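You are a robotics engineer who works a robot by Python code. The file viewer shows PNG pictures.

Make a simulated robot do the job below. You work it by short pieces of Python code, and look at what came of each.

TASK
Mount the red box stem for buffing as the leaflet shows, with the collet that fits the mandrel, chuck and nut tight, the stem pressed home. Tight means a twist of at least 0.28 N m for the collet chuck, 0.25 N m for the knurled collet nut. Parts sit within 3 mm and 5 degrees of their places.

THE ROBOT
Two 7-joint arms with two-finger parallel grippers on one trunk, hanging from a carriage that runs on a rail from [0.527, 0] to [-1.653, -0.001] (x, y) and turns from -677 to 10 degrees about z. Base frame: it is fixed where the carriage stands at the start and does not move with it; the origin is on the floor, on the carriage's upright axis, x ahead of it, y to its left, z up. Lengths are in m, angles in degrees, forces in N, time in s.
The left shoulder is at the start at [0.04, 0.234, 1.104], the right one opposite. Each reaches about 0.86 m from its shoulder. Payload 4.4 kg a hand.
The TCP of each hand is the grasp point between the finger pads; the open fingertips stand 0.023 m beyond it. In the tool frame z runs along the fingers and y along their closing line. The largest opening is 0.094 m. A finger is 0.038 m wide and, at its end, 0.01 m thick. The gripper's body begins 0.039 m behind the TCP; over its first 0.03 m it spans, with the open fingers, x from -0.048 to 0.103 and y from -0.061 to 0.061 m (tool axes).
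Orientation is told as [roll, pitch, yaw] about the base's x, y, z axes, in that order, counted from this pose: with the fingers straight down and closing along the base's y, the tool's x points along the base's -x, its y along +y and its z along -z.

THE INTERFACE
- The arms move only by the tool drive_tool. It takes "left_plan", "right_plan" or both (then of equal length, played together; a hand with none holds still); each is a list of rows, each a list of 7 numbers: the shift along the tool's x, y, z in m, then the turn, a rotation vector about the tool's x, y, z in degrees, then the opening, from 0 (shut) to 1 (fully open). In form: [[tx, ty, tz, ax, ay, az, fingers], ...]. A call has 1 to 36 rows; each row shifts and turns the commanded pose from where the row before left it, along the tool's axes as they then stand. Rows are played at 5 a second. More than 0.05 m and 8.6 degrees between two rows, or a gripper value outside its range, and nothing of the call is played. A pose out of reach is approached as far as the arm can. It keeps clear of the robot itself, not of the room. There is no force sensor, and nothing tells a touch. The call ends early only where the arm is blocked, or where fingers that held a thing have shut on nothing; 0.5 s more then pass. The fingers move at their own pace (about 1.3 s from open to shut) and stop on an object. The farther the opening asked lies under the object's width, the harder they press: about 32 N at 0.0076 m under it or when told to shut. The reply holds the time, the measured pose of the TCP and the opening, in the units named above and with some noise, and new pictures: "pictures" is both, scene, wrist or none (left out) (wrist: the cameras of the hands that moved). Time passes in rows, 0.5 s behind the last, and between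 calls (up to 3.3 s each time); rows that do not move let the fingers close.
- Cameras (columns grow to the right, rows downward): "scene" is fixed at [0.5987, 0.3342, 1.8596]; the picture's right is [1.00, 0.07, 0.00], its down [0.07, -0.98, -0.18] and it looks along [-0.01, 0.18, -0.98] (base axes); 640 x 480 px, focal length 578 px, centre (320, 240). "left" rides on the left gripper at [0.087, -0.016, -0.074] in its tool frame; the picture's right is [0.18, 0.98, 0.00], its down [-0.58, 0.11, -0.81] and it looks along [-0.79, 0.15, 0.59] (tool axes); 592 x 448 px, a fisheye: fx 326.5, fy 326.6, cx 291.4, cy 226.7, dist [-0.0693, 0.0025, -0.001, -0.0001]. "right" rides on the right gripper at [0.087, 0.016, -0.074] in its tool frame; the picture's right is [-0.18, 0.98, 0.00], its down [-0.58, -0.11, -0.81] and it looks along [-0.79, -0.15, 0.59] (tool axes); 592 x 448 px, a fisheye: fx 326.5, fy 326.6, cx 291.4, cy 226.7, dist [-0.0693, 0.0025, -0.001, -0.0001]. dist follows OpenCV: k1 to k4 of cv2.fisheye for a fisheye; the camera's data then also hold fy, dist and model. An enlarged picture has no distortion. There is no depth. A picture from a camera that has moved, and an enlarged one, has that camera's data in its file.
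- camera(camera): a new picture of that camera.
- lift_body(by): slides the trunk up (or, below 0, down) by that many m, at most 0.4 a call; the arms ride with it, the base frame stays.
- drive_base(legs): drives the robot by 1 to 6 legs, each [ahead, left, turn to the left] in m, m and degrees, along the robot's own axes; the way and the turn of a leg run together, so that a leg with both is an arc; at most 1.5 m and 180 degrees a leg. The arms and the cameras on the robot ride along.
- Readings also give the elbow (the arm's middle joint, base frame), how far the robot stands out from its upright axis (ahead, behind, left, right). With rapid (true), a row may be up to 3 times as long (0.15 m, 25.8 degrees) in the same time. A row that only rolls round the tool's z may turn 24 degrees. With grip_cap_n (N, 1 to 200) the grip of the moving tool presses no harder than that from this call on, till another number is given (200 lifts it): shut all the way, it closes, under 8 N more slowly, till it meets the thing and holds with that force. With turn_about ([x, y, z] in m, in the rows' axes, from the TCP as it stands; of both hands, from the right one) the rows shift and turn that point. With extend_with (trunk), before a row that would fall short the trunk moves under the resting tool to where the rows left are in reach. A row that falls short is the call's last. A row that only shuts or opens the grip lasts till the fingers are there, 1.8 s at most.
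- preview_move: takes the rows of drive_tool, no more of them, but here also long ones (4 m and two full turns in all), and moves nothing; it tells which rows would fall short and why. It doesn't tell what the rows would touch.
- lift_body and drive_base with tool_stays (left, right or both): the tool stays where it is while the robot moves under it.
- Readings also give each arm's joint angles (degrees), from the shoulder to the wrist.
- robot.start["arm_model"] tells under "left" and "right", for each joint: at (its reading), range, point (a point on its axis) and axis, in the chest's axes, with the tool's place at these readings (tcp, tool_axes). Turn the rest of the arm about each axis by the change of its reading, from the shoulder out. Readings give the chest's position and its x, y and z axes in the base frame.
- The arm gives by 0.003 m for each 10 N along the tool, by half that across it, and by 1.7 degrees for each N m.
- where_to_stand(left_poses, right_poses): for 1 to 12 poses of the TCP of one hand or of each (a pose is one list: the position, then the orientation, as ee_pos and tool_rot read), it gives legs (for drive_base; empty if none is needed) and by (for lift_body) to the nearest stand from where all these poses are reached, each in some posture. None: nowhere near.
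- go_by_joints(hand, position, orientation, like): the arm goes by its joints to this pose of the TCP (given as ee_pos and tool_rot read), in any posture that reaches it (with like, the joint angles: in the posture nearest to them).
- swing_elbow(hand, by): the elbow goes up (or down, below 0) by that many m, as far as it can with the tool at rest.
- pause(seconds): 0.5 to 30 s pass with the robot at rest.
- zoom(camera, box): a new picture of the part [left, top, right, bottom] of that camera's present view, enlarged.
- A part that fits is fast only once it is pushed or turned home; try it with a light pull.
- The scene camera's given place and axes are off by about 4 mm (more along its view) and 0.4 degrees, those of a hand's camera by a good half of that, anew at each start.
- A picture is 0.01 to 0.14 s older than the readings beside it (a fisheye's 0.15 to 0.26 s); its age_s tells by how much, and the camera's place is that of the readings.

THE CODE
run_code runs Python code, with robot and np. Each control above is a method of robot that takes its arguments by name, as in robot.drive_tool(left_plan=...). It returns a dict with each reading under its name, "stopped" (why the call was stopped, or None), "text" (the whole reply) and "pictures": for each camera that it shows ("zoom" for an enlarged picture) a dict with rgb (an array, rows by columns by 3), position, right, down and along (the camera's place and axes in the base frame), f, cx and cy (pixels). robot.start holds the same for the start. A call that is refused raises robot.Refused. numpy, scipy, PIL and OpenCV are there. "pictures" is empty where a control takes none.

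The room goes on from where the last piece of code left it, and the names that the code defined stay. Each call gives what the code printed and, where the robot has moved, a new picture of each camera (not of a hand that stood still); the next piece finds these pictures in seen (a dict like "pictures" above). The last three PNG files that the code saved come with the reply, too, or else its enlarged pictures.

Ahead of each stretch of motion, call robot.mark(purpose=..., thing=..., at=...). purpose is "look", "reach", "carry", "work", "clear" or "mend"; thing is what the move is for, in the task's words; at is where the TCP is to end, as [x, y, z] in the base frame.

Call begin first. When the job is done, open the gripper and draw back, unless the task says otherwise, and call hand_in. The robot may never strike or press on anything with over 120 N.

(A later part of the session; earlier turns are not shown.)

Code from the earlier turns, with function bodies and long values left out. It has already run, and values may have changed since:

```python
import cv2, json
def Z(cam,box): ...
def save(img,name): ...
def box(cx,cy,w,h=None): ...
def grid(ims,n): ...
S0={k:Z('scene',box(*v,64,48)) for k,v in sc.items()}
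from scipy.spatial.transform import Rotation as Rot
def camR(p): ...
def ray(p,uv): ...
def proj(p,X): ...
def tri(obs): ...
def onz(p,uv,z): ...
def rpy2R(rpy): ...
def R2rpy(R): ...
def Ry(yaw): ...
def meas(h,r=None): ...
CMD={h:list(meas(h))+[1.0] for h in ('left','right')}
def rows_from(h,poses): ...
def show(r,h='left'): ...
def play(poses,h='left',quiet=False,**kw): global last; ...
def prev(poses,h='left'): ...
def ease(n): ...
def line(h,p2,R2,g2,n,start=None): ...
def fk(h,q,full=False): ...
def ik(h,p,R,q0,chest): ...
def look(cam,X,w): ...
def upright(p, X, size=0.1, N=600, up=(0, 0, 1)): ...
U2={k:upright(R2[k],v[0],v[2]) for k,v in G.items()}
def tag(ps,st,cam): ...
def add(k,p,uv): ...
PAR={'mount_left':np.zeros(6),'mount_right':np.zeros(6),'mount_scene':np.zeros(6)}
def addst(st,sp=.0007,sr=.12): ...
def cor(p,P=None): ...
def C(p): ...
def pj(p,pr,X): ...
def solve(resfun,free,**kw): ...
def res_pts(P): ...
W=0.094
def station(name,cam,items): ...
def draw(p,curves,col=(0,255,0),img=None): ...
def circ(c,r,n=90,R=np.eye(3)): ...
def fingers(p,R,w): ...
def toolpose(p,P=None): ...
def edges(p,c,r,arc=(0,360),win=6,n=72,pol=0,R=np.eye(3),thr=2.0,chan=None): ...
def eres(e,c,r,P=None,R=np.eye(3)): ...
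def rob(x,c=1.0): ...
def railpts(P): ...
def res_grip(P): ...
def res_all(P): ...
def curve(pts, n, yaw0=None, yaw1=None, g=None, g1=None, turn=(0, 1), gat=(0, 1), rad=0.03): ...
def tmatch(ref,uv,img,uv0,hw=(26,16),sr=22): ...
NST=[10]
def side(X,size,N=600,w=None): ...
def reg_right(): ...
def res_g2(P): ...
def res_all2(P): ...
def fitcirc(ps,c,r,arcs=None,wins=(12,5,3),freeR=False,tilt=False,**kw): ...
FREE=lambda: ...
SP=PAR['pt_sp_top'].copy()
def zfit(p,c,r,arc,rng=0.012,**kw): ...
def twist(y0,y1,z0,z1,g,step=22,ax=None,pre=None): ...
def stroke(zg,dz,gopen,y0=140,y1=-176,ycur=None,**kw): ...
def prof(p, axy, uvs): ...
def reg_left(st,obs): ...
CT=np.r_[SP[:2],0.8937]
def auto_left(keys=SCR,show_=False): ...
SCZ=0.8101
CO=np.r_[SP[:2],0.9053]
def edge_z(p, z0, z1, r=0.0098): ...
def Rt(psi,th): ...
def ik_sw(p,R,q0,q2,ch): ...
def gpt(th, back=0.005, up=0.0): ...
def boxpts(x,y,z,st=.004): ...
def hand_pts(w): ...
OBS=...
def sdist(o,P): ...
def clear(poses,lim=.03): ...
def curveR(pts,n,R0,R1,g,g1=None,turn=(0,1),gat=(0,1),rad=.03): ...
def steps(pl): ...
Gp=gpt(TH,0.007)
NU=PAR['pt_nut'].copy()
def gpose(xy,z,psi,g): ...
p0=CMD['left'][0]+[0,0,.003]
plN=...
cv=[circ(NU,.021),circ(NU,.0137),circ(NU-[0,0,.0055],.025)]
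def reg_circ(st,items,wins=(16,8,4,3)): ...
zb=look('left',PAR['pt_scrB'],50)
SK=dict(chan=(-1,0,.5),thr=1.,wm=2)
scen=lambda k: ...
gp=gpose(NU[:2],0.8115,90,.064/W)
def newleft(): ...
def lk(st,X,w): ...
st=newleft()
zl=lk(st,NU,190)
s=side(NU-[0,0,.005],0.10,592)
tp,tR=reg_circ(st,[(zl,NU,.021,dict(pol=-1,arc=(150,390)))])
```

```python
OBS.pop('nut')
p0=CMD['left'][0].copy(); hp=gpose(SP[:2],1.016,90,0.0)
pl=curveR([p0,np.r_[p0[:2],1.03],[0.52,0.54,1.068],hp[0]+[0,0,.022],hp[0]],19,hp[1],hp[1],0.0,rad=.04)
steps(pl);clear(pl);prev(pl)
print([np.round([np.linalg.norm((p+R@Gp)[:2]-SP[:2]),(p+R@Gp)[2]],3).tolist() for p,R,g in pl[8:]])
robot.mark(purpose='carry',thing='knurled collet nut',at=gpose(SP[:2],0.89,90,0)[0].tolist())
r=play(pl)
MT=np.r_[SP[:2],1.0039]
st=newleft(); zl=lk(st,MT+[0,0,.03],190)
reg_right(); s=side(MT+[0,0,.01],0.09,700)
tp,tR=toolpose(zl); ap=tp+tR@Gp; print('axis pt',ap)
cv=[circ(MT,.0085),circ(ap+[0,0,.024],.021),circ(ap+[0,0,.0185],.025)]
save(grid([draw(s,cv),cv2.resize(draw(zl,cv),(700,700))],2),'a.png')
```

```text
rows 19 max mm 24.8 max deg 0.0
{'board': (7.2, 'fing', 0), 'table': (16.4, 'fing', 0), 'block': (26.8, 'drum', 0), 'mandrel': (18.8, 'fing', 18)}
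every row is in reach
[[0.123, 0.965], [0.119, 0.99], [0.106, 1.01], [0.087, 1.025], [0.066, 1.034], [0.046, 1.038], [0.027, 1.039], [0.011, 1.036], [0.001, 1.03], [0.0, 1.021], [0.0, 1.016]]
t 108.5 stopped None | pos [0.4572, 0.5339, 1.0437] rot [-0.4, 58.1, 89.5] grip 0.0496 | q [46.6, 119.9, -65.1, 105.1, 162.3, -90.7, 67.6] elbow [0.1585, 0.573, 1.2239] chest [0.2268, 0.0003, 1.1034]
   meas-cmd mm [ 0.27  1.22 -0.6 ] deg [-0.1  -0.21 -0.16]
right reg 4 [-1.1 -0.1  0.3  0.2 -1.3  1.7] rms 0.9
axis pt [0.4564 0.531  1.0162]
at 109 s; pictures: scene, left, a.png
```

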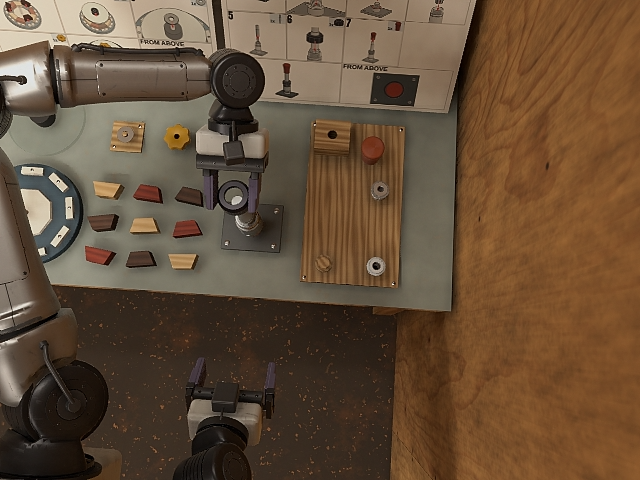

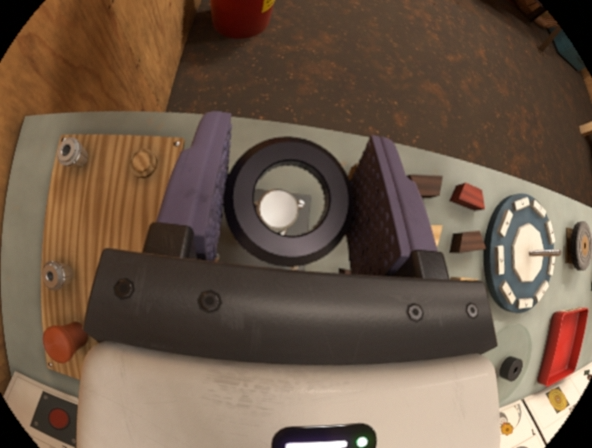

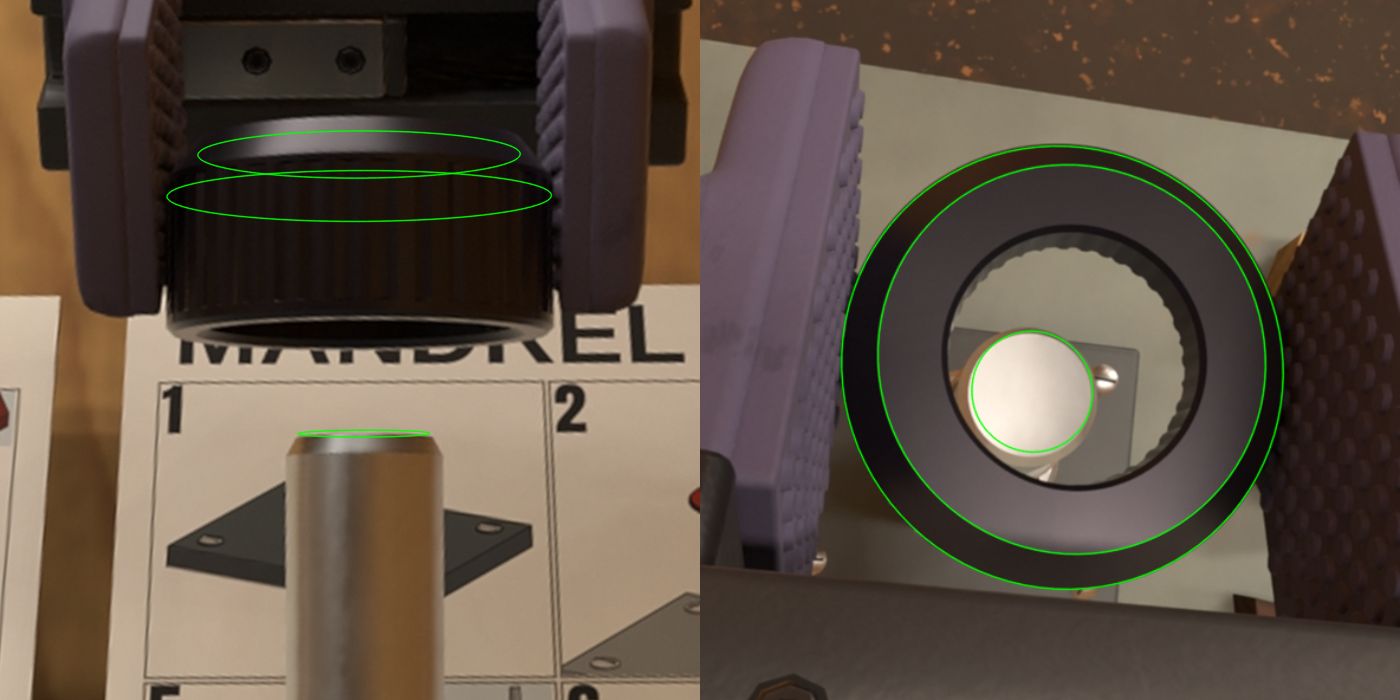

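```python
tp,tR=reg_circ(st,[(zl,MT,.0085,dict(pol=-1))],wins=(6,3)); ap=tp+tR@Gp; print(ap)
d=np.r_[np.clip(SP[:2]-ap[:2],-.0012,.0012),0]; print(d)
p0=CMD['left'][0].copy(); Rn=CMD['left'][1]
pl=[(p0+d+[0,0,-0.116*a],Rn,0.0) for a in ease(13)]
clear(pl); r=play(pl)
st=newleft(); zl=lk(st,CO+[0,0,.02],190)
reg_right(); s=side(CO-[0,0,.005],0.09,700)
tp,tR=toolpose(zl); ap=tp+tR@Gp; print('axis pt',ap)
cv=[circ(CT,.0185),circ(ap+[0,0,.024],.021),circ(ap+[0,0,.0185],.025)]
save(grid([draw(s,cv),cv2.resize(draw(zl,cv),(700,700))],2),'a.png')
```

```text
left circ [(72, 0.72)] [-0.4 -0.7 -1.3 -0.2  0.1  0. ] tcp [ 455.91  532.8  1043.25] [-0.32 58.14 89.66] cmd [ 456.93  532.68 1044.3 ]
[0.456  0.5303 1.015 ]
[ 0.0009 -0.0001  0.    ]
{'mandrel': (9.2, 'rail', 8), 'chuck': (6.7, 'fing', 12)}
t 111.4 stopped None | pos [0.4567, 0.5338, 0.9269] rot [-0.2, 58.0, 89.7] grip 0.0496 | q [44.6, 112.2, -78.4, 103.1, 158.0, -80.5, 56.2] elbow [0.1946, 0.5933, 1.1856] chest [0.2268, 0.0004, 1.1034]
   meas-cmd mm [-1.17  1.17 -1.4 ] deg [-0.   -0.11 -0.13]
right reg 4 [-1.3  0.3 -0.   0.3 -1.1  1.8] rms 0.89
axis pt [0.4591 0.5312 0.8994]
at 111 s; pictures: scene, left, a.png
```

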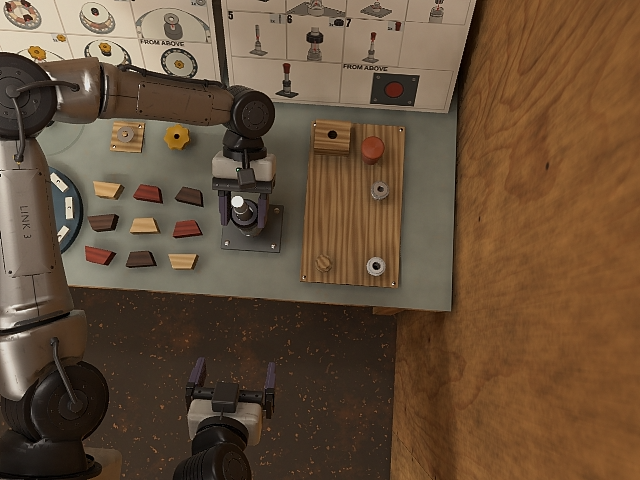

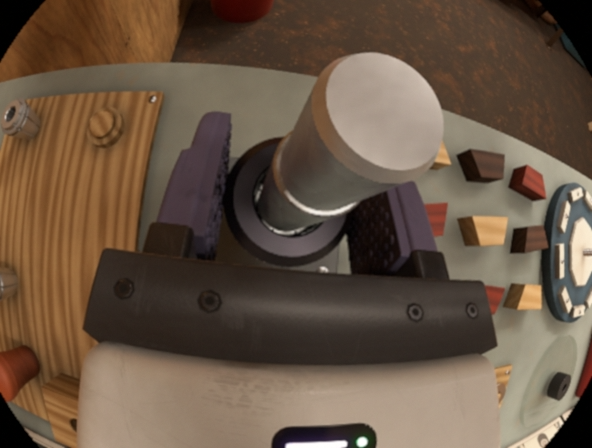

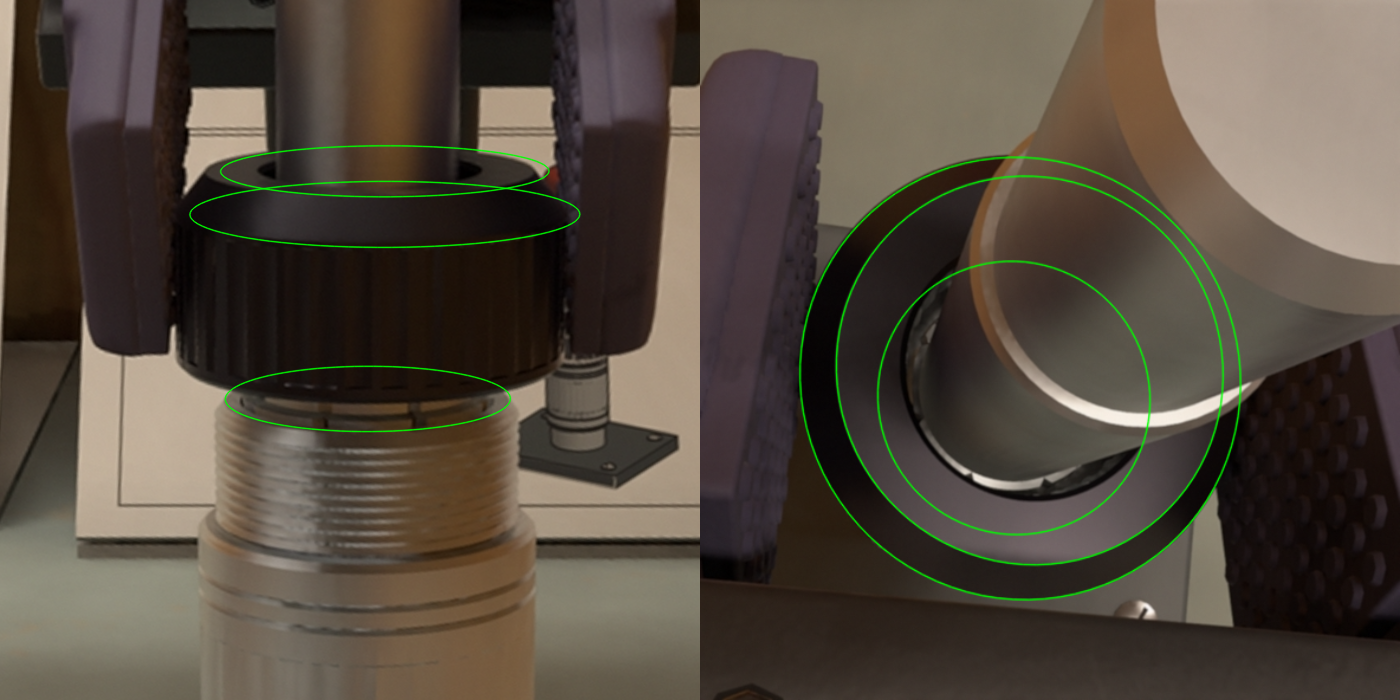

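```python
zt=lk(st,MT,170)
zb=lk(st,PAR['pt_bscr1'],40)
tp,tR=reg_circ(st,[(zt,MT,.0085,dict(chan=(0,0,-1)))],wins=(60,40,20,8,3)); ap=tp+tR@Gp; print(ap)
cv=[circ(MT,.0085),circ(np.r_[SP[:2],.9675],.0115),circ(CO,.0115),circ(ap+[0,0,.024],.021),[PAR['pt_bscr1']]]
save(grid([draw(zt,cv),draw(zl,cv),draw(zb,cv)],3),'a.png')
```

```text
left circ [(70, 0.04)] [-2.6 -1.1  0.3 -0.1  0.2 -0.1] tcp [456.44 532.48 927.98] [-0.18 58.02 89.76] cmd [457.87 532.63 928.3 ]
[0.4565 0.53   0.8997]
at 111 s; pictures: a.png
```

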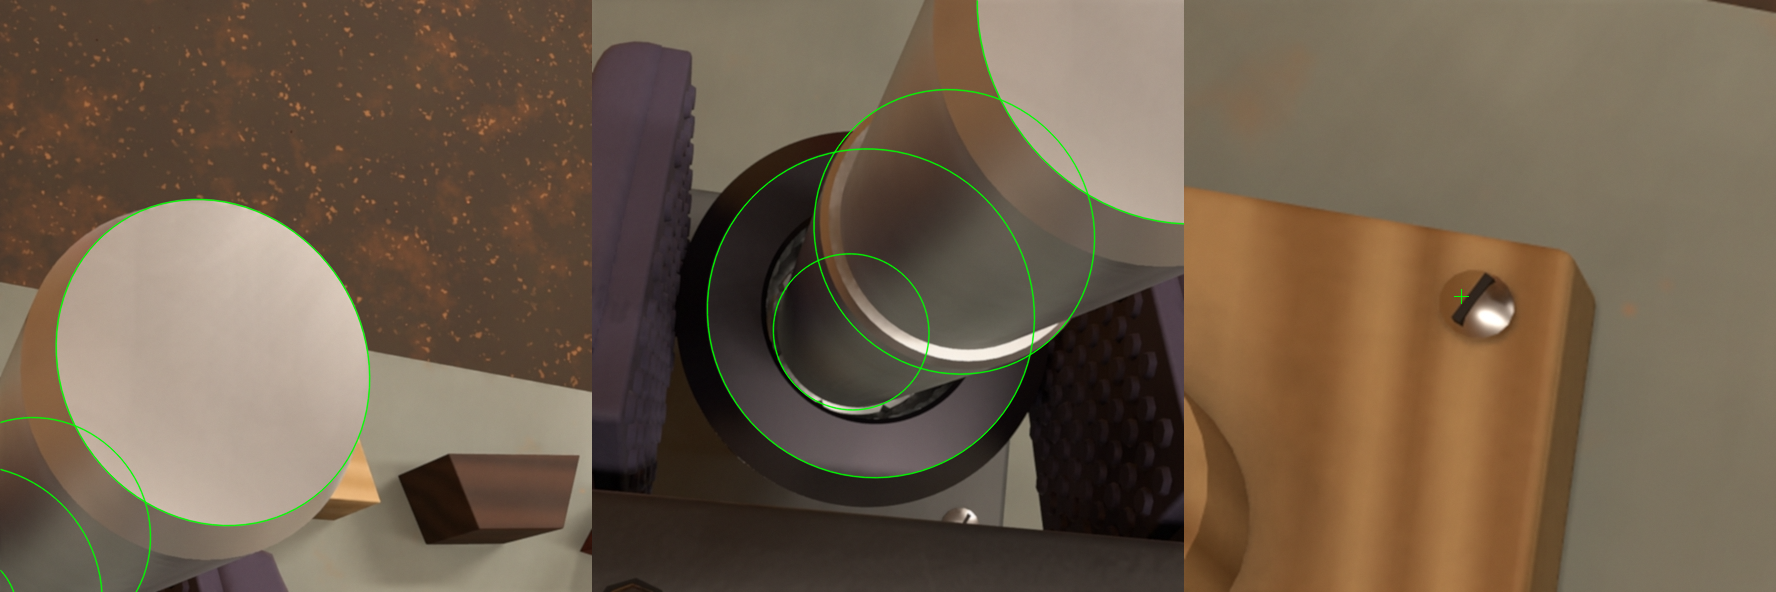

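```python
def gauge(pic=False):
    st=newleft()
    full=robot.camera(camera='left')['pictures']['left']; u,v=proj(full,MT)[0]
    zt=lk(st,MT,230)
    tp,tR=reg_circ(st,[(zt,MT,.0085,dict(chan=(0,0,-1)))],wins=(50,35,20,8,3)); ap=tp+tR@Gp
    dr=Rot.from_matrix(tR@CMD['left'][1].T).as_rotvec(degrees=True)
    print('   axis pt',np.round(ap*1000,2),'cmd',np.round((CMD['left'][0]+CMD['left'][1]@Gp)*1000,2),'rot err',np.round(dr,2))
    if pic: save(draw(zt,[circ(MT,.0085)]),'b.png')
    return ap
def nutz(z0,rng=.003):
    global s
    reg_right(); s=side(CT,0.08,700)
    out=zfit(s,np.r_[SP[:2],z0],.024,(225,315),rng); print('   nut bottom',[(float(a),float(b)) for a,b in out[:3]]); return out[0][0]/1000
nutz(.8987)
p0=CMD['left'][0].copy()
r=play([(p0+[0,0.0002,-z],Rn,0.0) for z in (.003,.006,.009,.011)])
ap=gauge(True); nutz(ap[2]-.001); save(s['rgb'],'a.png')
```

```text
right reg 4 [-1.3  0.3 -0.   0.3 -1.1  1.8] rms 0.89
   nut bottom [(898.45, 19.5), (897.2, 6.9), (896.4, 5.3)]
t 112.4 stopped None | pos [0.4578, 0.5341, 0.9186] rot [-0.3, 58.2, 89.6] grip 0.0496 | q [44.4, 111.5, -79.2, 102.9, 157.9, -79.8, 55.3] elbow [0.1968, 0.5924, 1.182] chest [0.2266, 0.0004, 1.1036]
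   meas-cmd mm [-0.07  1.27  1.3 ] deg [-0.2  -0.16 -0.15]
left circ [(72, 0.01)] [-1.1 -1.2 -0.1 -0.   0.1 -0. ] tcp [456.26 532.22 918.86] [-0.34 58.2  89.49] cmd [457.87 532.83 917.3 ]
   axis pt [456.34 529.68 890.57] cmd [457.87 530.39 889.  ] rot err [-0.2  -0.18 -0.22]
right reg 4 [-1.1 -0.1  0.2 -0.1 -1.2  1.9] rms 0.87
   nut bottom [(888.82, 11.7), (886.97, 7.8), (889.42, 4.1)]
at 112 s; pictures: scene, left, b.png, a.png
```

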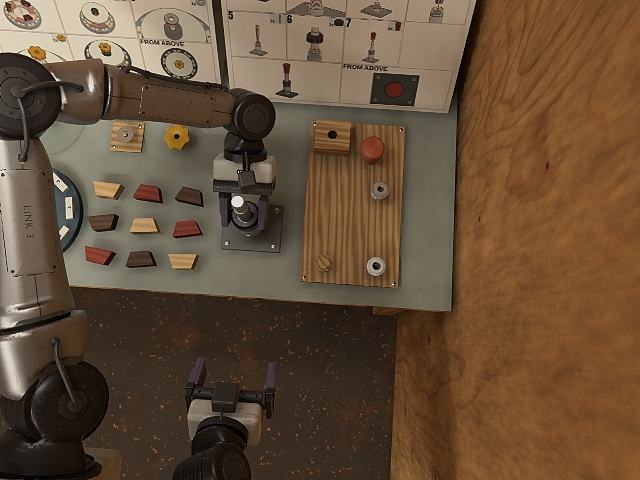

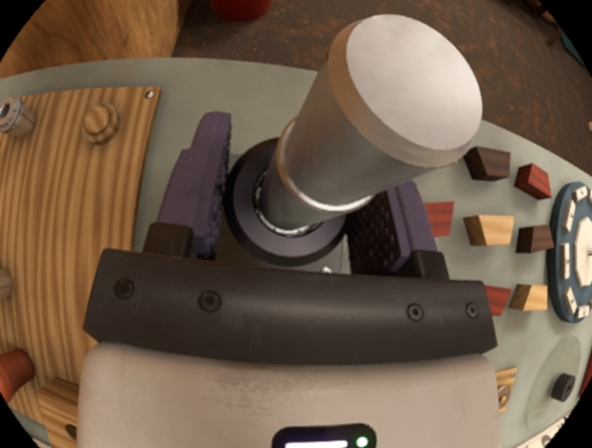

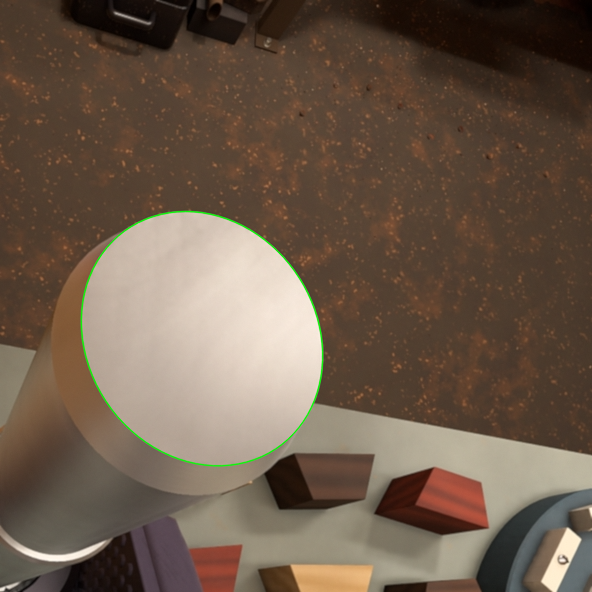

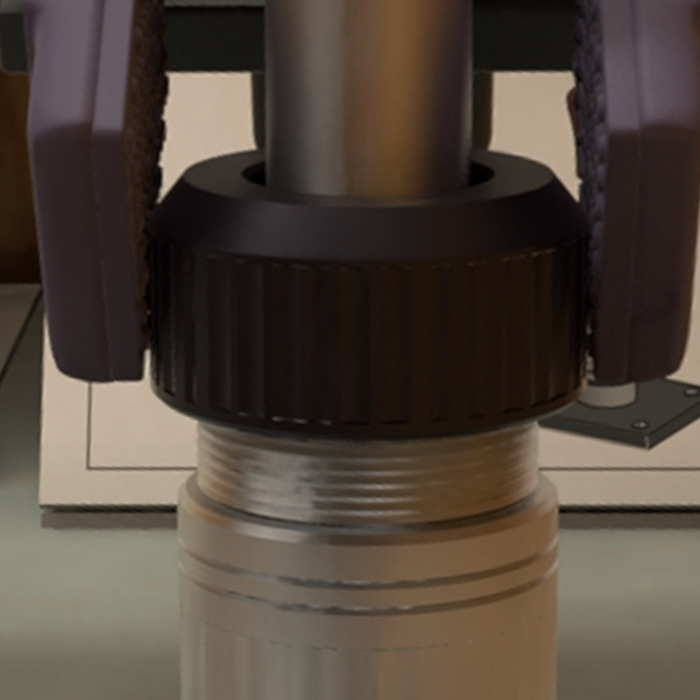

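```python
AXN=np.array([0.4577,0.5305])
def arc(a0,a1,z0,z1,g,step=8.55):
    n=1
    while np.max(np.diff(np.r_[0,ease(n)]))*abs(a1-a0)>step: n+=1
    return [gpose(AXN,z0+(z1-z0)*t,a0+(a1-a0)*t,g) for t in ease(n)]
pl=arc(90,-68,0.8882,0.8874,0.0); steps(pl); prev(pl)
robot.mark(purpose='work',thing='knurled collet nut',at=pl[-1][0].tolist())
r=play(pl); PSI=[-68]
ap=gauge(); nutz(.888); save(s['rgb'],'a.png')
```

```text
rows 21 max mm 0.8 max deg 8.42
every row is in reach
t 117.3 stopped None | pos [0.4585, 0.5269, 0.9192] rot [-0.5, 58.1, -68.3] grip 0.0496 | q [-28.5, 125.3, -15.6, 138.4, 68.8, -93.6, -4.4] elbow [0.3934, 0.5433, 1.2724] chest [0.2268, 0.0003, 1.1036]
   meas-cmd mm [-0.11 -1.34  3.5 ] deg [-0.01  0.28  0.12]
left circ [(10, 0.78)] [ 0.3  1.6  0.8  0.2 -0.   0. ] tcp [457.93 529.59 920.22] [ -0.48  58.18 -68.39] cmd [458.61 528.24 915.7 ]
   axis pt [456.87 531.88 891.93] cmd [457.7 530.5 887.4] rot err [0.07 0.3  0.01]
right reg 4 [-0.9  0.1 -0.   0.5 -0.9  2.7] rms 0.76
   nut bottom [(887.55, 11.0), (885.5, 6.1), (886.9, 4.5)]
at 117 s; pictures: scene, left, a.png
```

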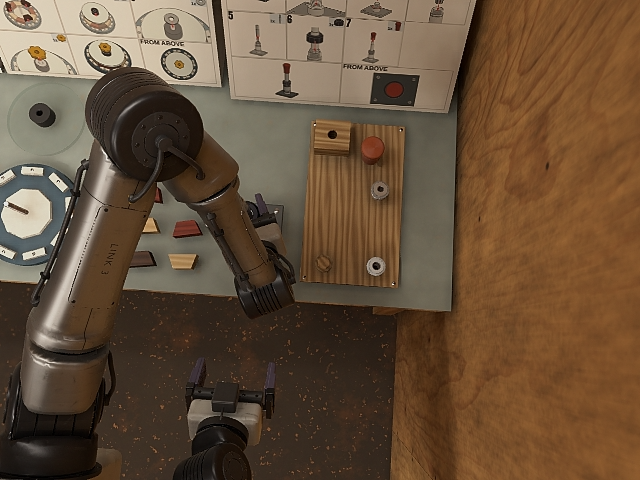

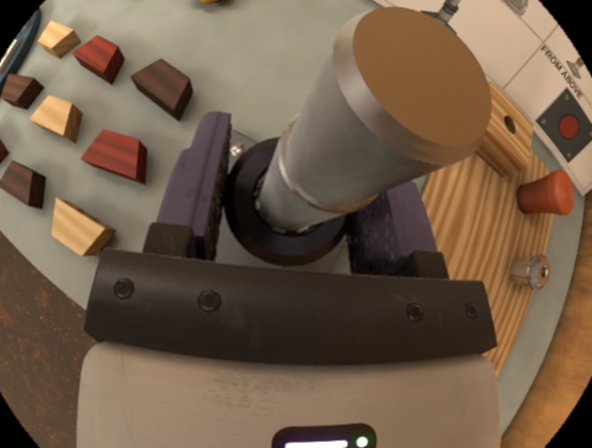

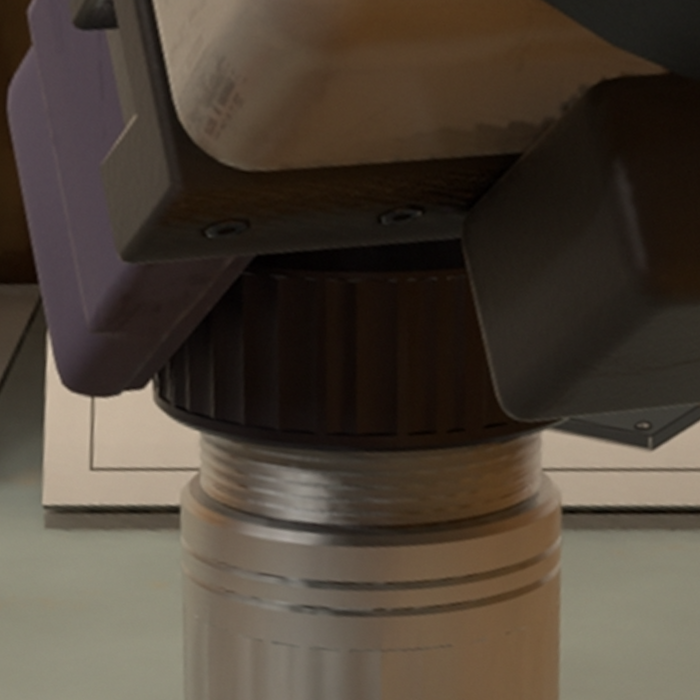

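```python
def gauge(pic=False):
    st=newleft(); zt=lk(st,MT,230)
    # start from the commanded pose
    tp,tR=toolpose(zt); PAR['st_'+st][:3]=np.r_[.4565,.530,ZN[0]+.0015]-(tp+tR@Gp)
    tp,tR=reg_circ(st,[(zt,MT,.0085,dict(thr=1.))],wins=(18,10,5,3)); ap=tp+tR@Gp
    dr=Rot.from_matrix(tR@CMD['left'][1].T).as_rotvec(degrees=True)
    print('   axis pt',np.round(ap*1000,2),'cmd',np.round((CMD['left'][0]+CMD['left'][1]@Gp)*1000,2),'rot err',np.round(dr,2))
    if pic: save(draw(zt,[circ(MT,.0085)]),'b.png')
    return ap
ZN=[0.88755]
def back(a0=90):
    p,R,g=CMD['left']; zc_=(p+R@Gp)[2]
    pl=[(p,R,.064/W)]+arc(PSI[0],a0,zc_,ZN[0]+.0015,.064/W)
    robot.mark(purpose='work',thing='knurled collet nut',at=pl[-1][0].tolist())
    r=play(pl); PSI[0]=a0; return r
def fwd(a1=-68):
    p,R,g=CMD['left']; zc_=(p+R@Gp)[2]
    pl=[(p,R,0.0)]+arc(PSI[0],a1,zc_-.0003,zc_-.0005-.0015*(PSI[0]-a1)/360,0.0)
    robot.mark(purpose='work',thing='knurled collet nut',at=pl[-1][0].tolist())
    r=play(pl); PSI[0]=a1; return r
r=back(); gauge(True); nutz(ZN[0],.0015); s1_=s
if not r['stopped']:
    r=fwd(); ZN[0]=nutz(ZN[0]-.0006,.0015); gauge()
save(grid([s1_['rgb'],s['rgb']],2),'a.png')
```

```text
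t 122.4 stopped None | pos [0.4576, 0.5339, 0.9181] rot [0.5, 57.9, 90.3] grip 0.0644 | q [28.1, 113.1, -70.0, 102.8, 163.8, -77.4, 48.9] elbow [0.221, 0.5903, 1.2136] chest [0.2268, 0.0004, 1.1032]
   meas-cmd mm [-0.1   0.96  0.75] deg [ 0.1   0.27 -0.12]
left circ [(72, 0.02)] [-1.3 -0.4 -1.9  0.2 -0.1 -0.1] tcp [456.58 532.62 916.69] [ 0.46 57.97 90.35] cmd [457.7  532.94 917.35]
   axis pt [456.45 530.19 888.39] cmd [457.7  530.5  889.05] rot err [ 0.03  0.24 -0.04]
right reg 4 [-1.1  0.1  0.2  0.5 -1.2  2.1] rms 0.97
   nut bottom [(887.65, 9.6), (887.0, 5.7), (888.2, 3.7)]
t 127.8 stopped None | pos [0.4582, 0.5259, 0.9176] rot [-0.1, 57.9, -68.2] grip 0.0496 | q [-28.9, 126.5, -15.9, 138.4, 69.1, -92.0, -4.0] elbow [0.3963, 0.545, 1.2786] chest [0.2273, -0.001, 1.1033]
   meas-cmd mm [-0.41 -2.34  1.41] deg [-0.11  0.01 -0.12]
right reg 4 [-0.4 -0.6  0.6  1.6 -1.4  1.5] rms 0.72
   nut bottom [(886.7, 14.1), (887.25, 3.9), (887.85, 0.4)]
left circ [(70, 0.02)] [ 0.5  1.3 -2.  -0.1  0.  -0. ] tcp [458.39 528.02 916.27] [ -0.22  57.81 -68.3 ] cmd [458.61 528.24 916.19]
   axis pt [457.46 530.17 887.96] cmd [457.7  530.5  887.89] rot err [-0.22  0.04 -0.12]
at 128 s; pictures: scene, b.png, a.png
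```

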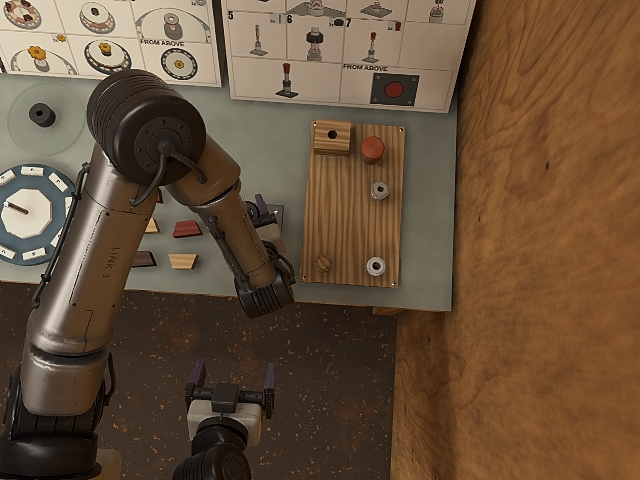

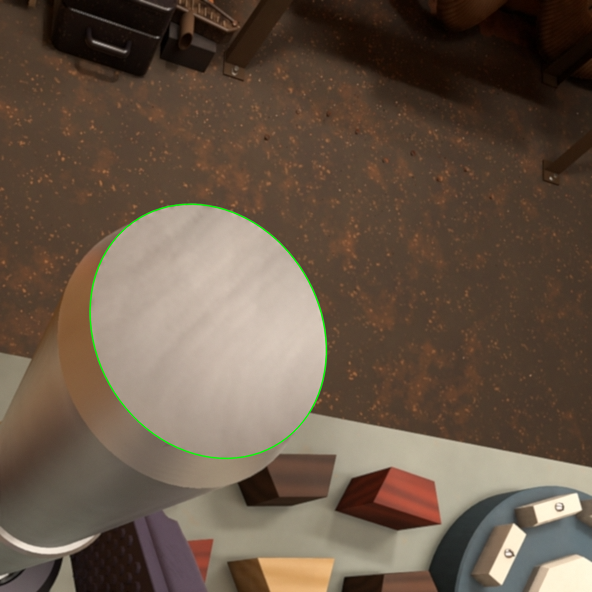

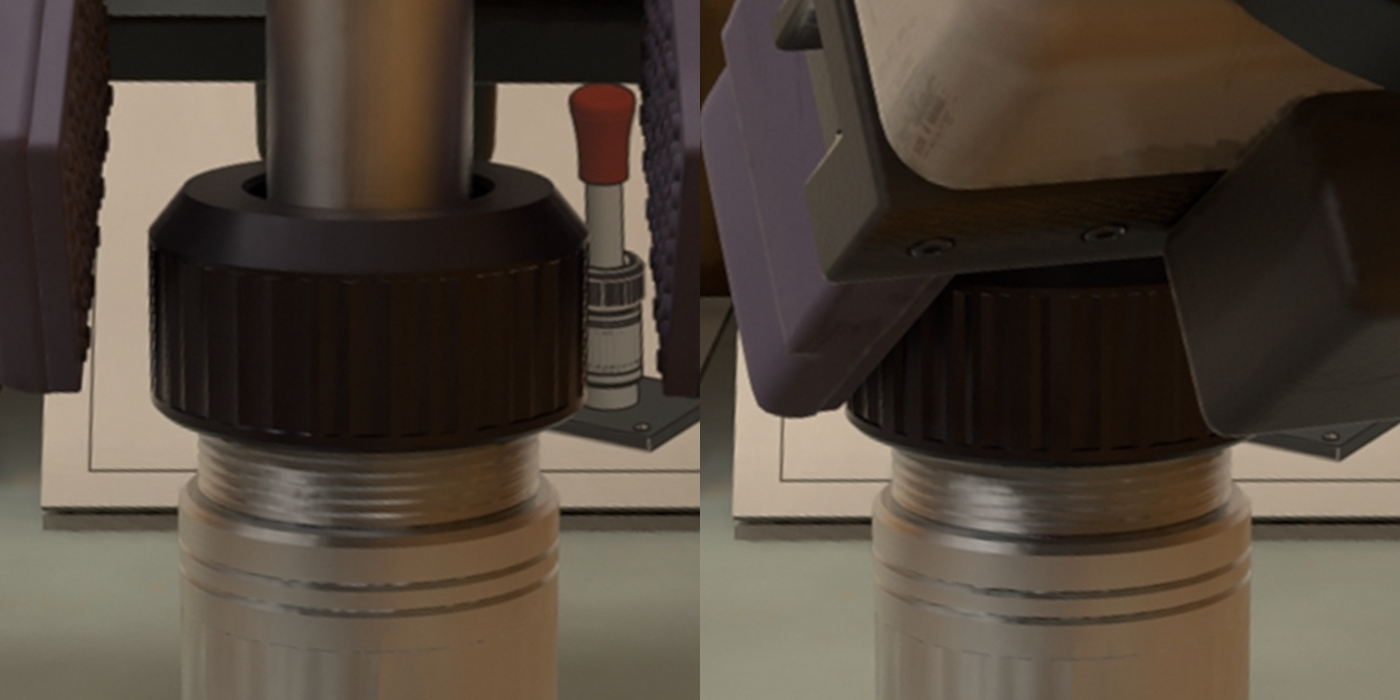

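```python
def lag():
    return Rot.from_matrix(meas('left')[1]@CMD['left'][1].T).as_rotvec(degrees=True)[2]
for i in range(4):
    r=back()
    if r['stopped']: break
    r=fwd(); z_=nutz(ZN[0]-.0005,.001); dz=ZN[0]-z_; ZN[0]=z_; gauge()
    print('== stroke',i,'dz',round(dz*1000,2),'lag',round(lag(),2))
    if r['stopped'] or dz<0.00042 or lag()>0.45: break
save(s['rgb'],'a.png')
```

```text
t 133.0 stopped None | pos [0.4568, 0.5333, 0.9174] rot [0.2, 58.0, 90.0] grip 0.0647 | q [28.0, 112.9, -69.9, 102.6, 164.1, -77.5, 48.6] elbow [0.2205, 0.5898, 1.2124] chest [0.2267, -0.0006, 1.1036]
   meas-cmd mm [-0.9   0.36  0.9 ] deg [ 0.    0.11 -0.17]
t 138.7 stopped None | pos [0.4585, 0.5258, 0.9162] rot [0.4, 58.1, -67.5] grip 0.0495 | q [-28.8, 125.3, -15.3, 138.3, 68.8, -93.6, -3.9] elbow [0.3925, 0.5465, 1.2736] chest [0.2267, 0.0006, 1.1027]
   meas-cmd mm [-0.11 -2.44  0.86] deg [ 0.17 -0.16  0.16]
right reg 4 [-0.3 -0.6  0.7  1.6 -1.7  1.3] rms 0.7
   nut bottom [(886.05, 10.7), (885.25, 4.1), (886.6, 4.0)]
left circ [(68, 0.22)] [-0.4  0.9 -2.5 -0.1 -0.1  0.1] tcp [458.33 527.85 915.69] [  0.14  58.1  -67.59] cmd [458.61 528.24 915.34]
   axis pt [457.42 530.16 887.39] cmd [457.7  530.5  887.04] rot err [ 0.12 -0.03  0.3 ]
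== stroke 0 dz 0.65 lag 0.16
t 143.9 stopped None | pos [0.4587, 0.5347, 0.9161] rot [0.5, 58.0, 90.3] grip 0.0634 | q [27.4, 112.8, -69.7, 102.6, 164.1, -77.2, 48.5] elbow [0.224, 0.5893, 1.214] chest [0.2284, 0.0008, 1.1034]
   meas-cmd mm [1.   1.76 0.25] deg [-0.    0.26 -0.12]
t 149.6 stopped None | pos [0.4589, 0.527, 0.9155] rot [0.3, 58.2, -67.9] grip 0.0496 | q [-29.2, 125.5, -15.4, 138.4, 68.5, -93.3, -3.7] elbow [0.3967, 0.5423, 1.2734] chest [0.2263, -0.0006, 1.1025]
   meas-cmd mm [ 0.29 -1.24  0.81] deg [ 0.24 -0.07 -0.15]
right reg 4 [-0.3 -0.8  0.9  1.6 -1.4  1.8] rms 0.87
   nut bottom [(885.45, 12.6), (885.95, 3.7)]
left circ [(70, 0.03)] [ 0.6  1.2 -0.7  0.  -0.  -0. ] tcp [458.43 527.9  915.17] [  0.29  58.18 -67.85] cmd [458.61 528.24 914.69]
   axis pt [457.56 530.27 886.87] cmd [457.7  530.5  886.39] rot err [ 0.23 -0.07 -0.09]
== stroke 1 dz 0.6 lag -0.15
t 155.0 stopped None | pos [0.4595, 0.5355, 0.9158] rot [0.4, 58.1, 90.0] grip 0.0634 | q [26.8, 112.7, -69.2, 102.2, 164.3, -77.5, 48.2] elbow [0.2255, 0.5896, 1.2098] chest [0.2269, 0.0, 1.1044]
   meas-cmd mm [1.8  2.56 0.55] deg [-0.1   0.21 -0.34]
t 160.7 stopped None | pos [0.4594, 0.5263, 0.9151] rot [0.2, 58.2, -67.9] grip 0.0494 | q [-29.6, 125.7, -15.2, 138.3, 68.6, -93.0, -3.6] elbow [0.3941, 0.5455, 1.2692] chest [0.2271, -0.0017, 1.104]
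   meas-cmd mm [ 0.79 -1.94  1.01] deg [ 0.23 -0.02 -0.07]
right reg 4 [-0.5 -0.8  0.7  1.5 -1.   1.9] rms 0.87
   nut bottom [(884.75, 9.8), (885.35, 3.7)]
left circ [(70, 0.02)] [-0.5  1.6 -1.7 -0.2  0.1  0.1] tcp [458.76 527.46 914.35] [  0.28  58.23 -67.88] cmd [458.61 528.24 914.09]
   axis pt [457.88 529.85 886.06] cmd [457.7  530.5  885.79] rot err [ 0.27 -0.05 -0.12]
== stroke 2 dz 0.7 lag -0.07
t 166.0 stopped None | pos [0.4611, 0.5349, 0.9159] rot [-0.1, 57.9, 90.1] grip 0.0635 | q [28.3, 112.6, -70.0, 102.4, 163.7, -77.1, 49.0] elbow [0.2216, 0.5896, 1.2092] chest [0.2278, 0.0001, 1.1035]
   meas-cmd mm [3.4  1.96 1.35] deg [ 0.1  -0.05  0.18]
t 171.4 stopped None | pos [0.4583, 0.5274, 0.915] rot [0.2, 58.1, -67.6] grip 0.0493 | q [-29.7, 125.8, -15.1, 138.2, 68.9, -93.0, -3.5] elbow [0.3986, 0.5449, 1.2729] chest [0.2266, -0.0006, 1.1019]
   meas-cmd mm [-0.31 -0.84  1.61] deg [ 0.13 -0.06  0.23]
right reg 4 [-0.4 -0.9  0.7  0.9 -1.4  1.9] rms 0.83
   nut bottom [(884.05, 12.2), (884.6, 3.8)]
left circ [(67, 0.02)] [ 0.3  0.6 -1.4 -0.1  0.  -0. ] tcp [458.51 527.69 914.34] [  0.15  58.25 -67.73] cmd [458.61 528.24 913.39]
   axis pt [457.58 530.07 886.05] cmd [457.7  530.5  885.09] rot err [0.26 0.02 0.14]
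== stroke 3 dz 0.7 lag 0.23
at 171 s; pictures: scene, a.png
```

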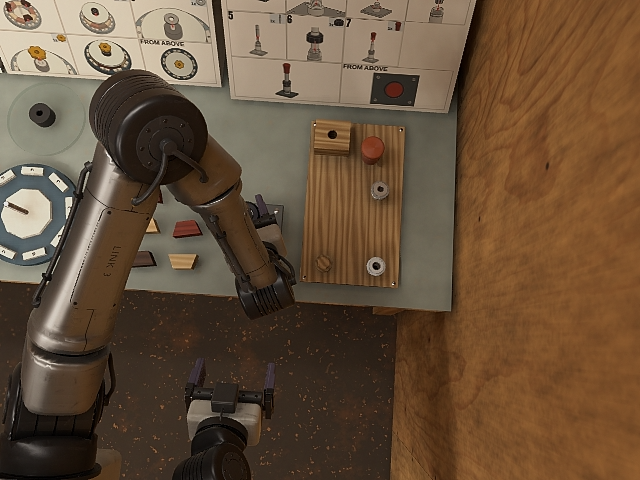

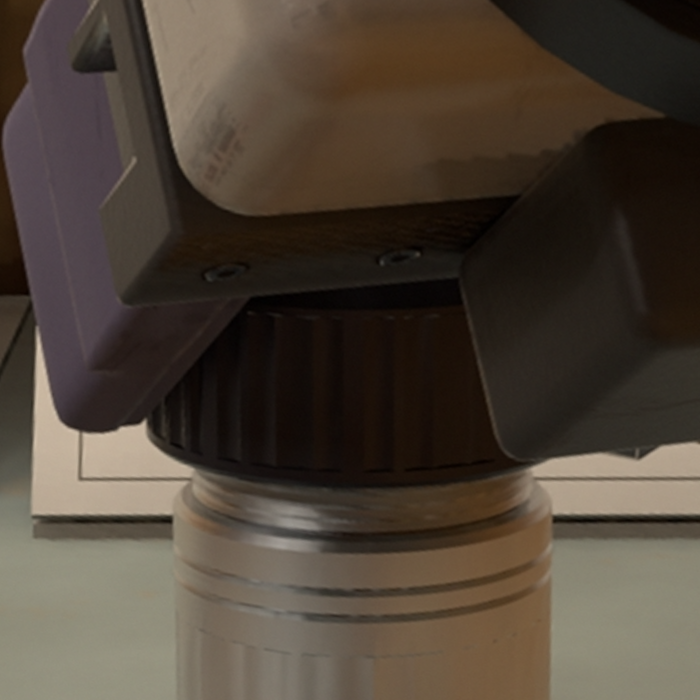

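```python
for i in range(4):
    r=back(85)
    if r['stopped']: break
    r=fwd(-72); z_=nutz(ZN[0]-.0005,.001); dz=ZN[0]-z_; ZN[0]=z_; gauge()
    print('== stroke',i,'dz',round(dz*1000,2),'lag',round(lag(),2))
    if r['stopped'] or dz<0.00045 or lag()>0.45: break
save(s['rgb'],'a.png')
```

```text
t 176.9 stopped None | pos [0.4612, 0.5337, 0.916] rot [-0.5, 58.2, 84.4] grip 0.0643 | q [18.8, 112.6, -62.9, 101.4, 164.4, -79.5, 44.4] elbow [0.2445, 0.5898, 1.221] chest [0.2279, 0.0001, 1.1013]
   meas-cmd mm [3.29 0.77 2.15] deg [-0.22 -0.24 -0.18]
t 182.5 stopped None | pos [0.4581, 0.5272, 0.9147] rot [-0.2, 58.2, -71.8] grip 0.0492 | q [-29.8, 127.2, -16.5, 139.7, 65.6, -91.3, -4.0] elbow [0.4032, 0.5366, 1.2768] chest [0.2255, -0.0006, 1.1022]
   meas-cmd mm [-0.35 -0.98  2.  ] deg [0.16 0.16 0.37]
right reg 4 [-0.9 -1.   0.1 -0.2 -0.   2.4] rms 0.82
   nut bottom [(883.5, 11.4), (884.05, 3.7)]
left circ [(66, 0.13)] [ 0.6  0.4 -2.2 -0.1 -0.  -0. ] tcp [458.23 528.   913.84] [ -0.24  58.12 -71.89] cmd [458.45 528.18 912.7 ]
   axis pt [457.38 530.35 885.55] cmd [457.7 530.5 884.4] rot err [0.08 0.16 0.31]
== stroke 0 dz 0.55 lag 0.37
t 188.6 stopped None | pos [0.4614, 0.5325, 0.9161] rot [0.1, 58.1, 85.3] grip 0.0644 | q [19.0, 112.6, -63.2, 101.5, 164.2, -79.2, 44.8] elbow [0.2405, 0.5875, 1.2208] chest [0.2273, -0.0001, 1.1033]
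   meas-cmd mm [ 3.49 -0.43  2.8 ] deg [-0.1   0.06  0.22]
t 194.0 stopped None | pos [0.4576, 0.5268, 0.9153] rot [-0.6, 58.0, -72.1] grip 0.0494 | q [-29.9, 127.0, -16.5, 139.5, 65.6, -91.2, -4.2] elbow [0.4012, 0.5366, 1.2766] chest [0.2253, -0.0015, 1.1034]
   meas-cmd mm [-0.85 -1.38  3.15] deg [-0.1   0.3   0.41]
right reg 4 [-1.1 -0.7  0.4  0.5 -0.1  2.4] rms 0.85
   nut bottom [(882.85, 10.5), (883.4, 4.0)]
left circ [(12, 0.39)] [-1.3 -0.3 -2.5 -0.2  0.2  0.1] tcp [457.2  527.74 912.65] [ -0.51  58.03 -72.15] cmd [458.45 528.18 912.15]
   axis pt [456.3  530.02 884.35] cmd [457.7  530.5  883.85] rot err [-0.06  0.27  0.28]
== stroke 1 dz 0.65 lag 0.41
t 199.2 stopped None | pos [0.4633, 0.534, 0.915] rot [-0.6, 58.2, 84.6] grip 0.0636 | q [18.3, 112.6, -62.6, 101.2, 164.6, -79.4, 44.2] elbow [0.2452, 0.5879, 1.2185] chest [0.2269, -0.0003, 1.1019]
   meas-cmd mm [5.39 1.07 2.35] deg [-0.23 -0.3   0.11]
t 204.8 stopped None | pos [0.4586, 0.5255, 0.915] rot [-0.3, 58.3, -72.1] grip 0.0492 | q [-30.3, 127.4, -16.2, 139.6, 65.6, -91.2, -3.8] elbow [0.4029, 0.5353, 1.2799] chest [0.2259, -0.0009, 1.1032]
   meas-cmd mm [ 0.15 -2.68  3.5 ] deg [0.24 0.24 0.15]
right reg 4 [-0.7 -0.5  0.3  0.2 -0.7  2.1] rms 0.7
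   nut bottom [(882.2, 10.8), (881.7, 2.9)]
left circ [(12, 1.0)] [-2.   1.1 -1.8 -0.1  0.2  0.2] tcp [456.9  527.17 913.03] [ -0.27  58.24 -72.03] cmd [458.45 528.18 911.5 ]
   axis pt [456.04 529.58 884.74] cmd [457.7 530.5 883.2] rot err [0.19 0.21 0.2 ]
== stroke 2 dz 0.65 lag 0.15
t 209.9 stopped None | pos [0.4629, 0.5334, 0.9146] rot [0.0, 57.9, 85.0] grip 0.0645 | q [18.0, 112.4, -62.3, 101.1, 164.4, -79.2, 44.5] elbow [0.2443, 0.5886, 1.221] chest [0.2276, 0.0002, 1.1034]
   meas-cmd mm [4.99 0.47 2.6 ] deg [ 0.1  -0.01 -0.  ]
t 215.6 stopped None | pos [0.4591, 0.5236, 0.9119] rot [-0.6, 57.7, -71.0] grip 0.0496 | q [-30.7, 127.9, -15.8, 139.0, 67.3, -90.2, -3.5] elbow [0.4046, 0.5346, 1.2803] chest [0.2253, -0.001, 1.1028]
   meas-cmd mm [ 0.65 -4.58  1.05] deg [-0.39  0.21  1.51]
right reg 4 [-0.8 -0.8  0.5  0.9 -1.4  2.2] rms 0.85
   nut bottom [(882.05, 10.3), (880.85, 5.6), (882.55, 3.7)]
left circ [(69, 0.26)] [-0.1  1.1 -1.2  0.2 -0.   0. ] tcp [458.93 525.43 912.25] [ -0.75  57.65 -71.01] cmd [458.45 528.18 910.85]
   axis pt [457.98 527.5  883.94] cmd [457.7  530.5  882.55] rot err [-0.45  0.27  1.63]
== stroke 3 dz 0.15 lag 1.51
at 216 s; pictures: scene, left, a.png
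```

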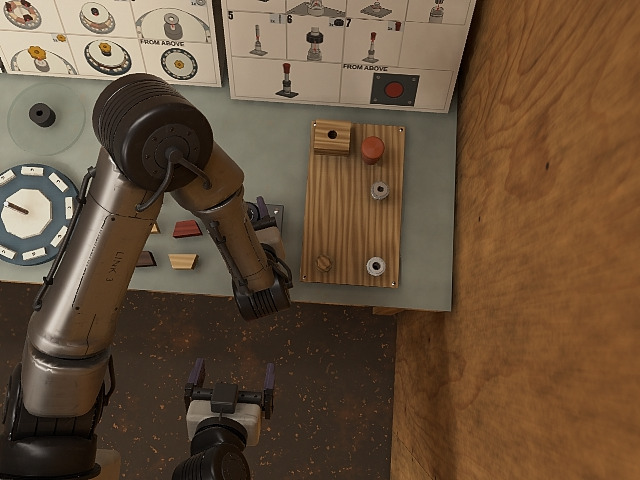

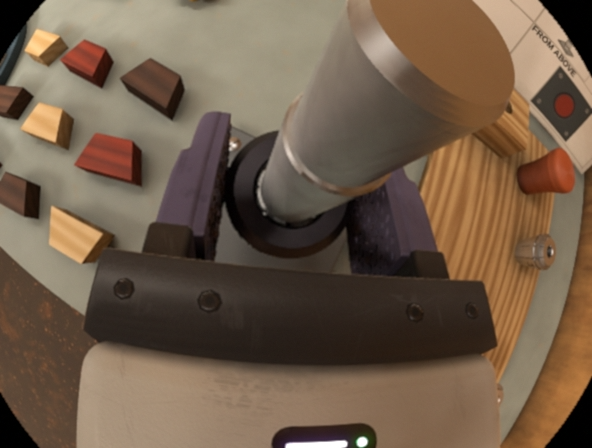

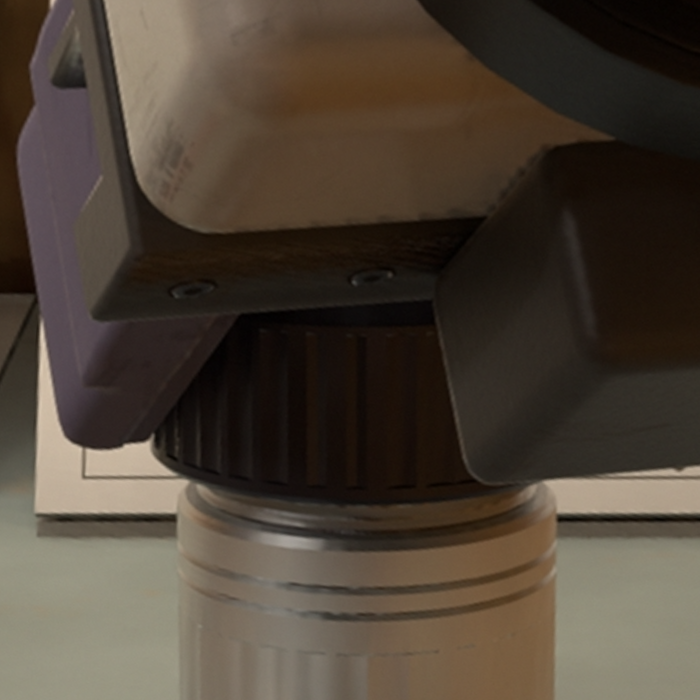

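```python
ST,res_=tri([(C(S0['stem']),(319.5,207)),(C(U2['stem']),(242.5,118))]); print(ST,res_)
print(prof(U2['stem'],ST[:2],[(243,76),(88,92),(82,118),(85,170),(98,240),(116,330),(125,430),(127,535),(398,92),(403,118),(400,170),(388,240),(370,330),(362,430),(360,530)]))
OBS['stem']=('c',ST[:2],.0215,.8,.877); OBS['nut']=('c',SP[:2],.025,.882,.907)
p0,R0_,_=CMD['left']
tgt=np.r_[ST[:2],0.907]
up=[gpose(AXN+np.array([.3,-.95])*.006*t,0.8826+0.10*t,-72+14*t,.064/W) for t in (0.04,.13,.28,.48,.72,1.0)]
c_=curveR([up[-1][0],up[-1][0]+[0,0,.06],[0.60,0.61,1.04],tgt+[0,0,.07],tgt],17,up[-1][1],Ry(0),.064/W,.060/W,turn=(.06,.8),gat=(.5,.55),rad=.035)
plS=up+c_[1:]
steps(plS); clear(plS,.04); prev(plS)
print(np.round([np.linalg.norm(b[0]-a[0])*1000 for a,b in zip(plS,plS[1:])]))
```

```text
[0.6687 0.6792 0.8655] [np.float64(0.01), np.float64(0.01)]
[(0.1, 871.1), (20.1, 869.2), (20.9, 865.8), (20.6, 858.8), (19.1, 849.4), (16.9, 837.1), (15.8, 823.4), (15.8, 808.9), (20.3, 869.0), (21.0, 865.5), (20.6, 858.6), (19.0, 849.1), (16.7, 836.9), (15.6, 823.2), (15.4, 809.3)]
rows 22 max mm 32.7 max deg 7.45
{'chuck': (9.2, 'fing', 0), 'mandrel': (9.4, 'rail', 0), 'nut': (6.2, 'fing', 0), 'righthand': (31.2, 'drum', 1), 'stem': (11.0, 'fing', 21), 'c1': (37.2, 'fing', 21)}
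every row is in reach
[ 9. 15. 20. 24. 28. 20. 18. 21. 26. 29. 31. 32. 33. 32. 31. 29. 26. 23. 18. 13.  7.]
at 216 s; pictures: scene
```

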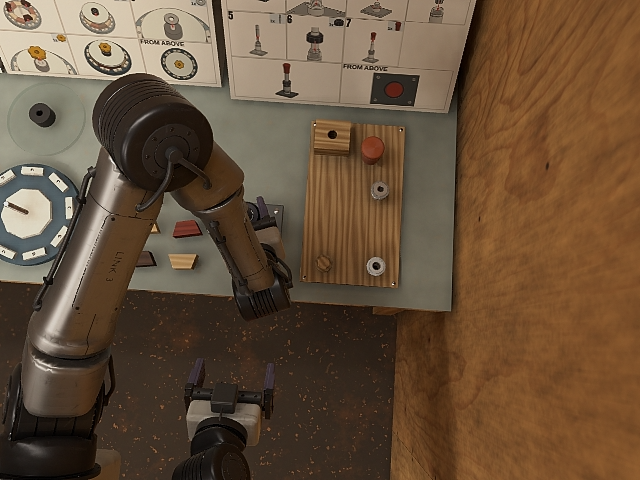

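```python
OBS['stem']=('c',ST[:2],.0215,.8,.8715)
robot.mark(purpose='clear',thing='knurled collet nut',at=up[-1][0].tolist())
r=play([(p0,R0_,.064/W)])
robot.mark(purpose='reach',thing='red box stem',at=[ST[0],ST[1],0.853])
r=play(plS)
st=newleft(); zl=lk(st,ST-[0,0,.015],170); zb=lk(st,PAR['pt_bscr3'],50); zc1=lk(st,PAR['pt_c1'],80)
reg_right(); s=side(ST+[0,0,.0],0.13,592); s6=side(np.r_[SP[:2],.91],0.22,700)
tp,tR=toolpose(zl); print(tp,R2rpy(tR))
cv=[circ(np.r_[ST[:2],.8655],.021),circ(np.r_[ST[:2],.8095],.0156),[PAR['pt_bscr3']],circ(PAR['pt_c1'],.0124)]
save(grid([draw(s,cv+fingers(tp,tR,.06)),draw(zl,cv),draw(zb,cv),draw(zc1,cv)],2),'a.png'); save(s6['rgb'],'b.png')
```

```text
t 216.4 stopped None | pos [0.4644, 0.5274, 0.915] rot [-0.4, 58.2, -72.2] grip 0.0646 | q [-30.8, 128.2, -15.9, 138.8, 66.1, -90.1, -4.3] elbow [0.4088, 0.5347, 1.2805] chest [0.2278, 0.0007, 1.1031]
   meas-cmd mm [ 5.95 -0.78  4.15] deg [0.13 0.26 0.14]
t 221.1 stopped None | pos [0.6753, 0.68, 0.911] rot [0.1, -0.1, -0.2] grip 0.0595 | q [-41.0, 112.2, 10.2, 71.9, 118.2, -65.9, -14.3] elbow [0.3903, 0.5781, 1.1941] chest [0.2276, 0.0002, 1.1018]
   meas-cmd mm [6.6  0.84 4.  ] deg [ 0.1 -0.1 -0.2]
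right reg 4 [-0.3 -0.4  0.1 -0.4 -1.6  1.5] rms 0.54
[0.6753 0.6789 0.9113] [ 0.0378 -0.016  -0.1476]
at 221 s; pictures: scene, left, a.png, b.png
```

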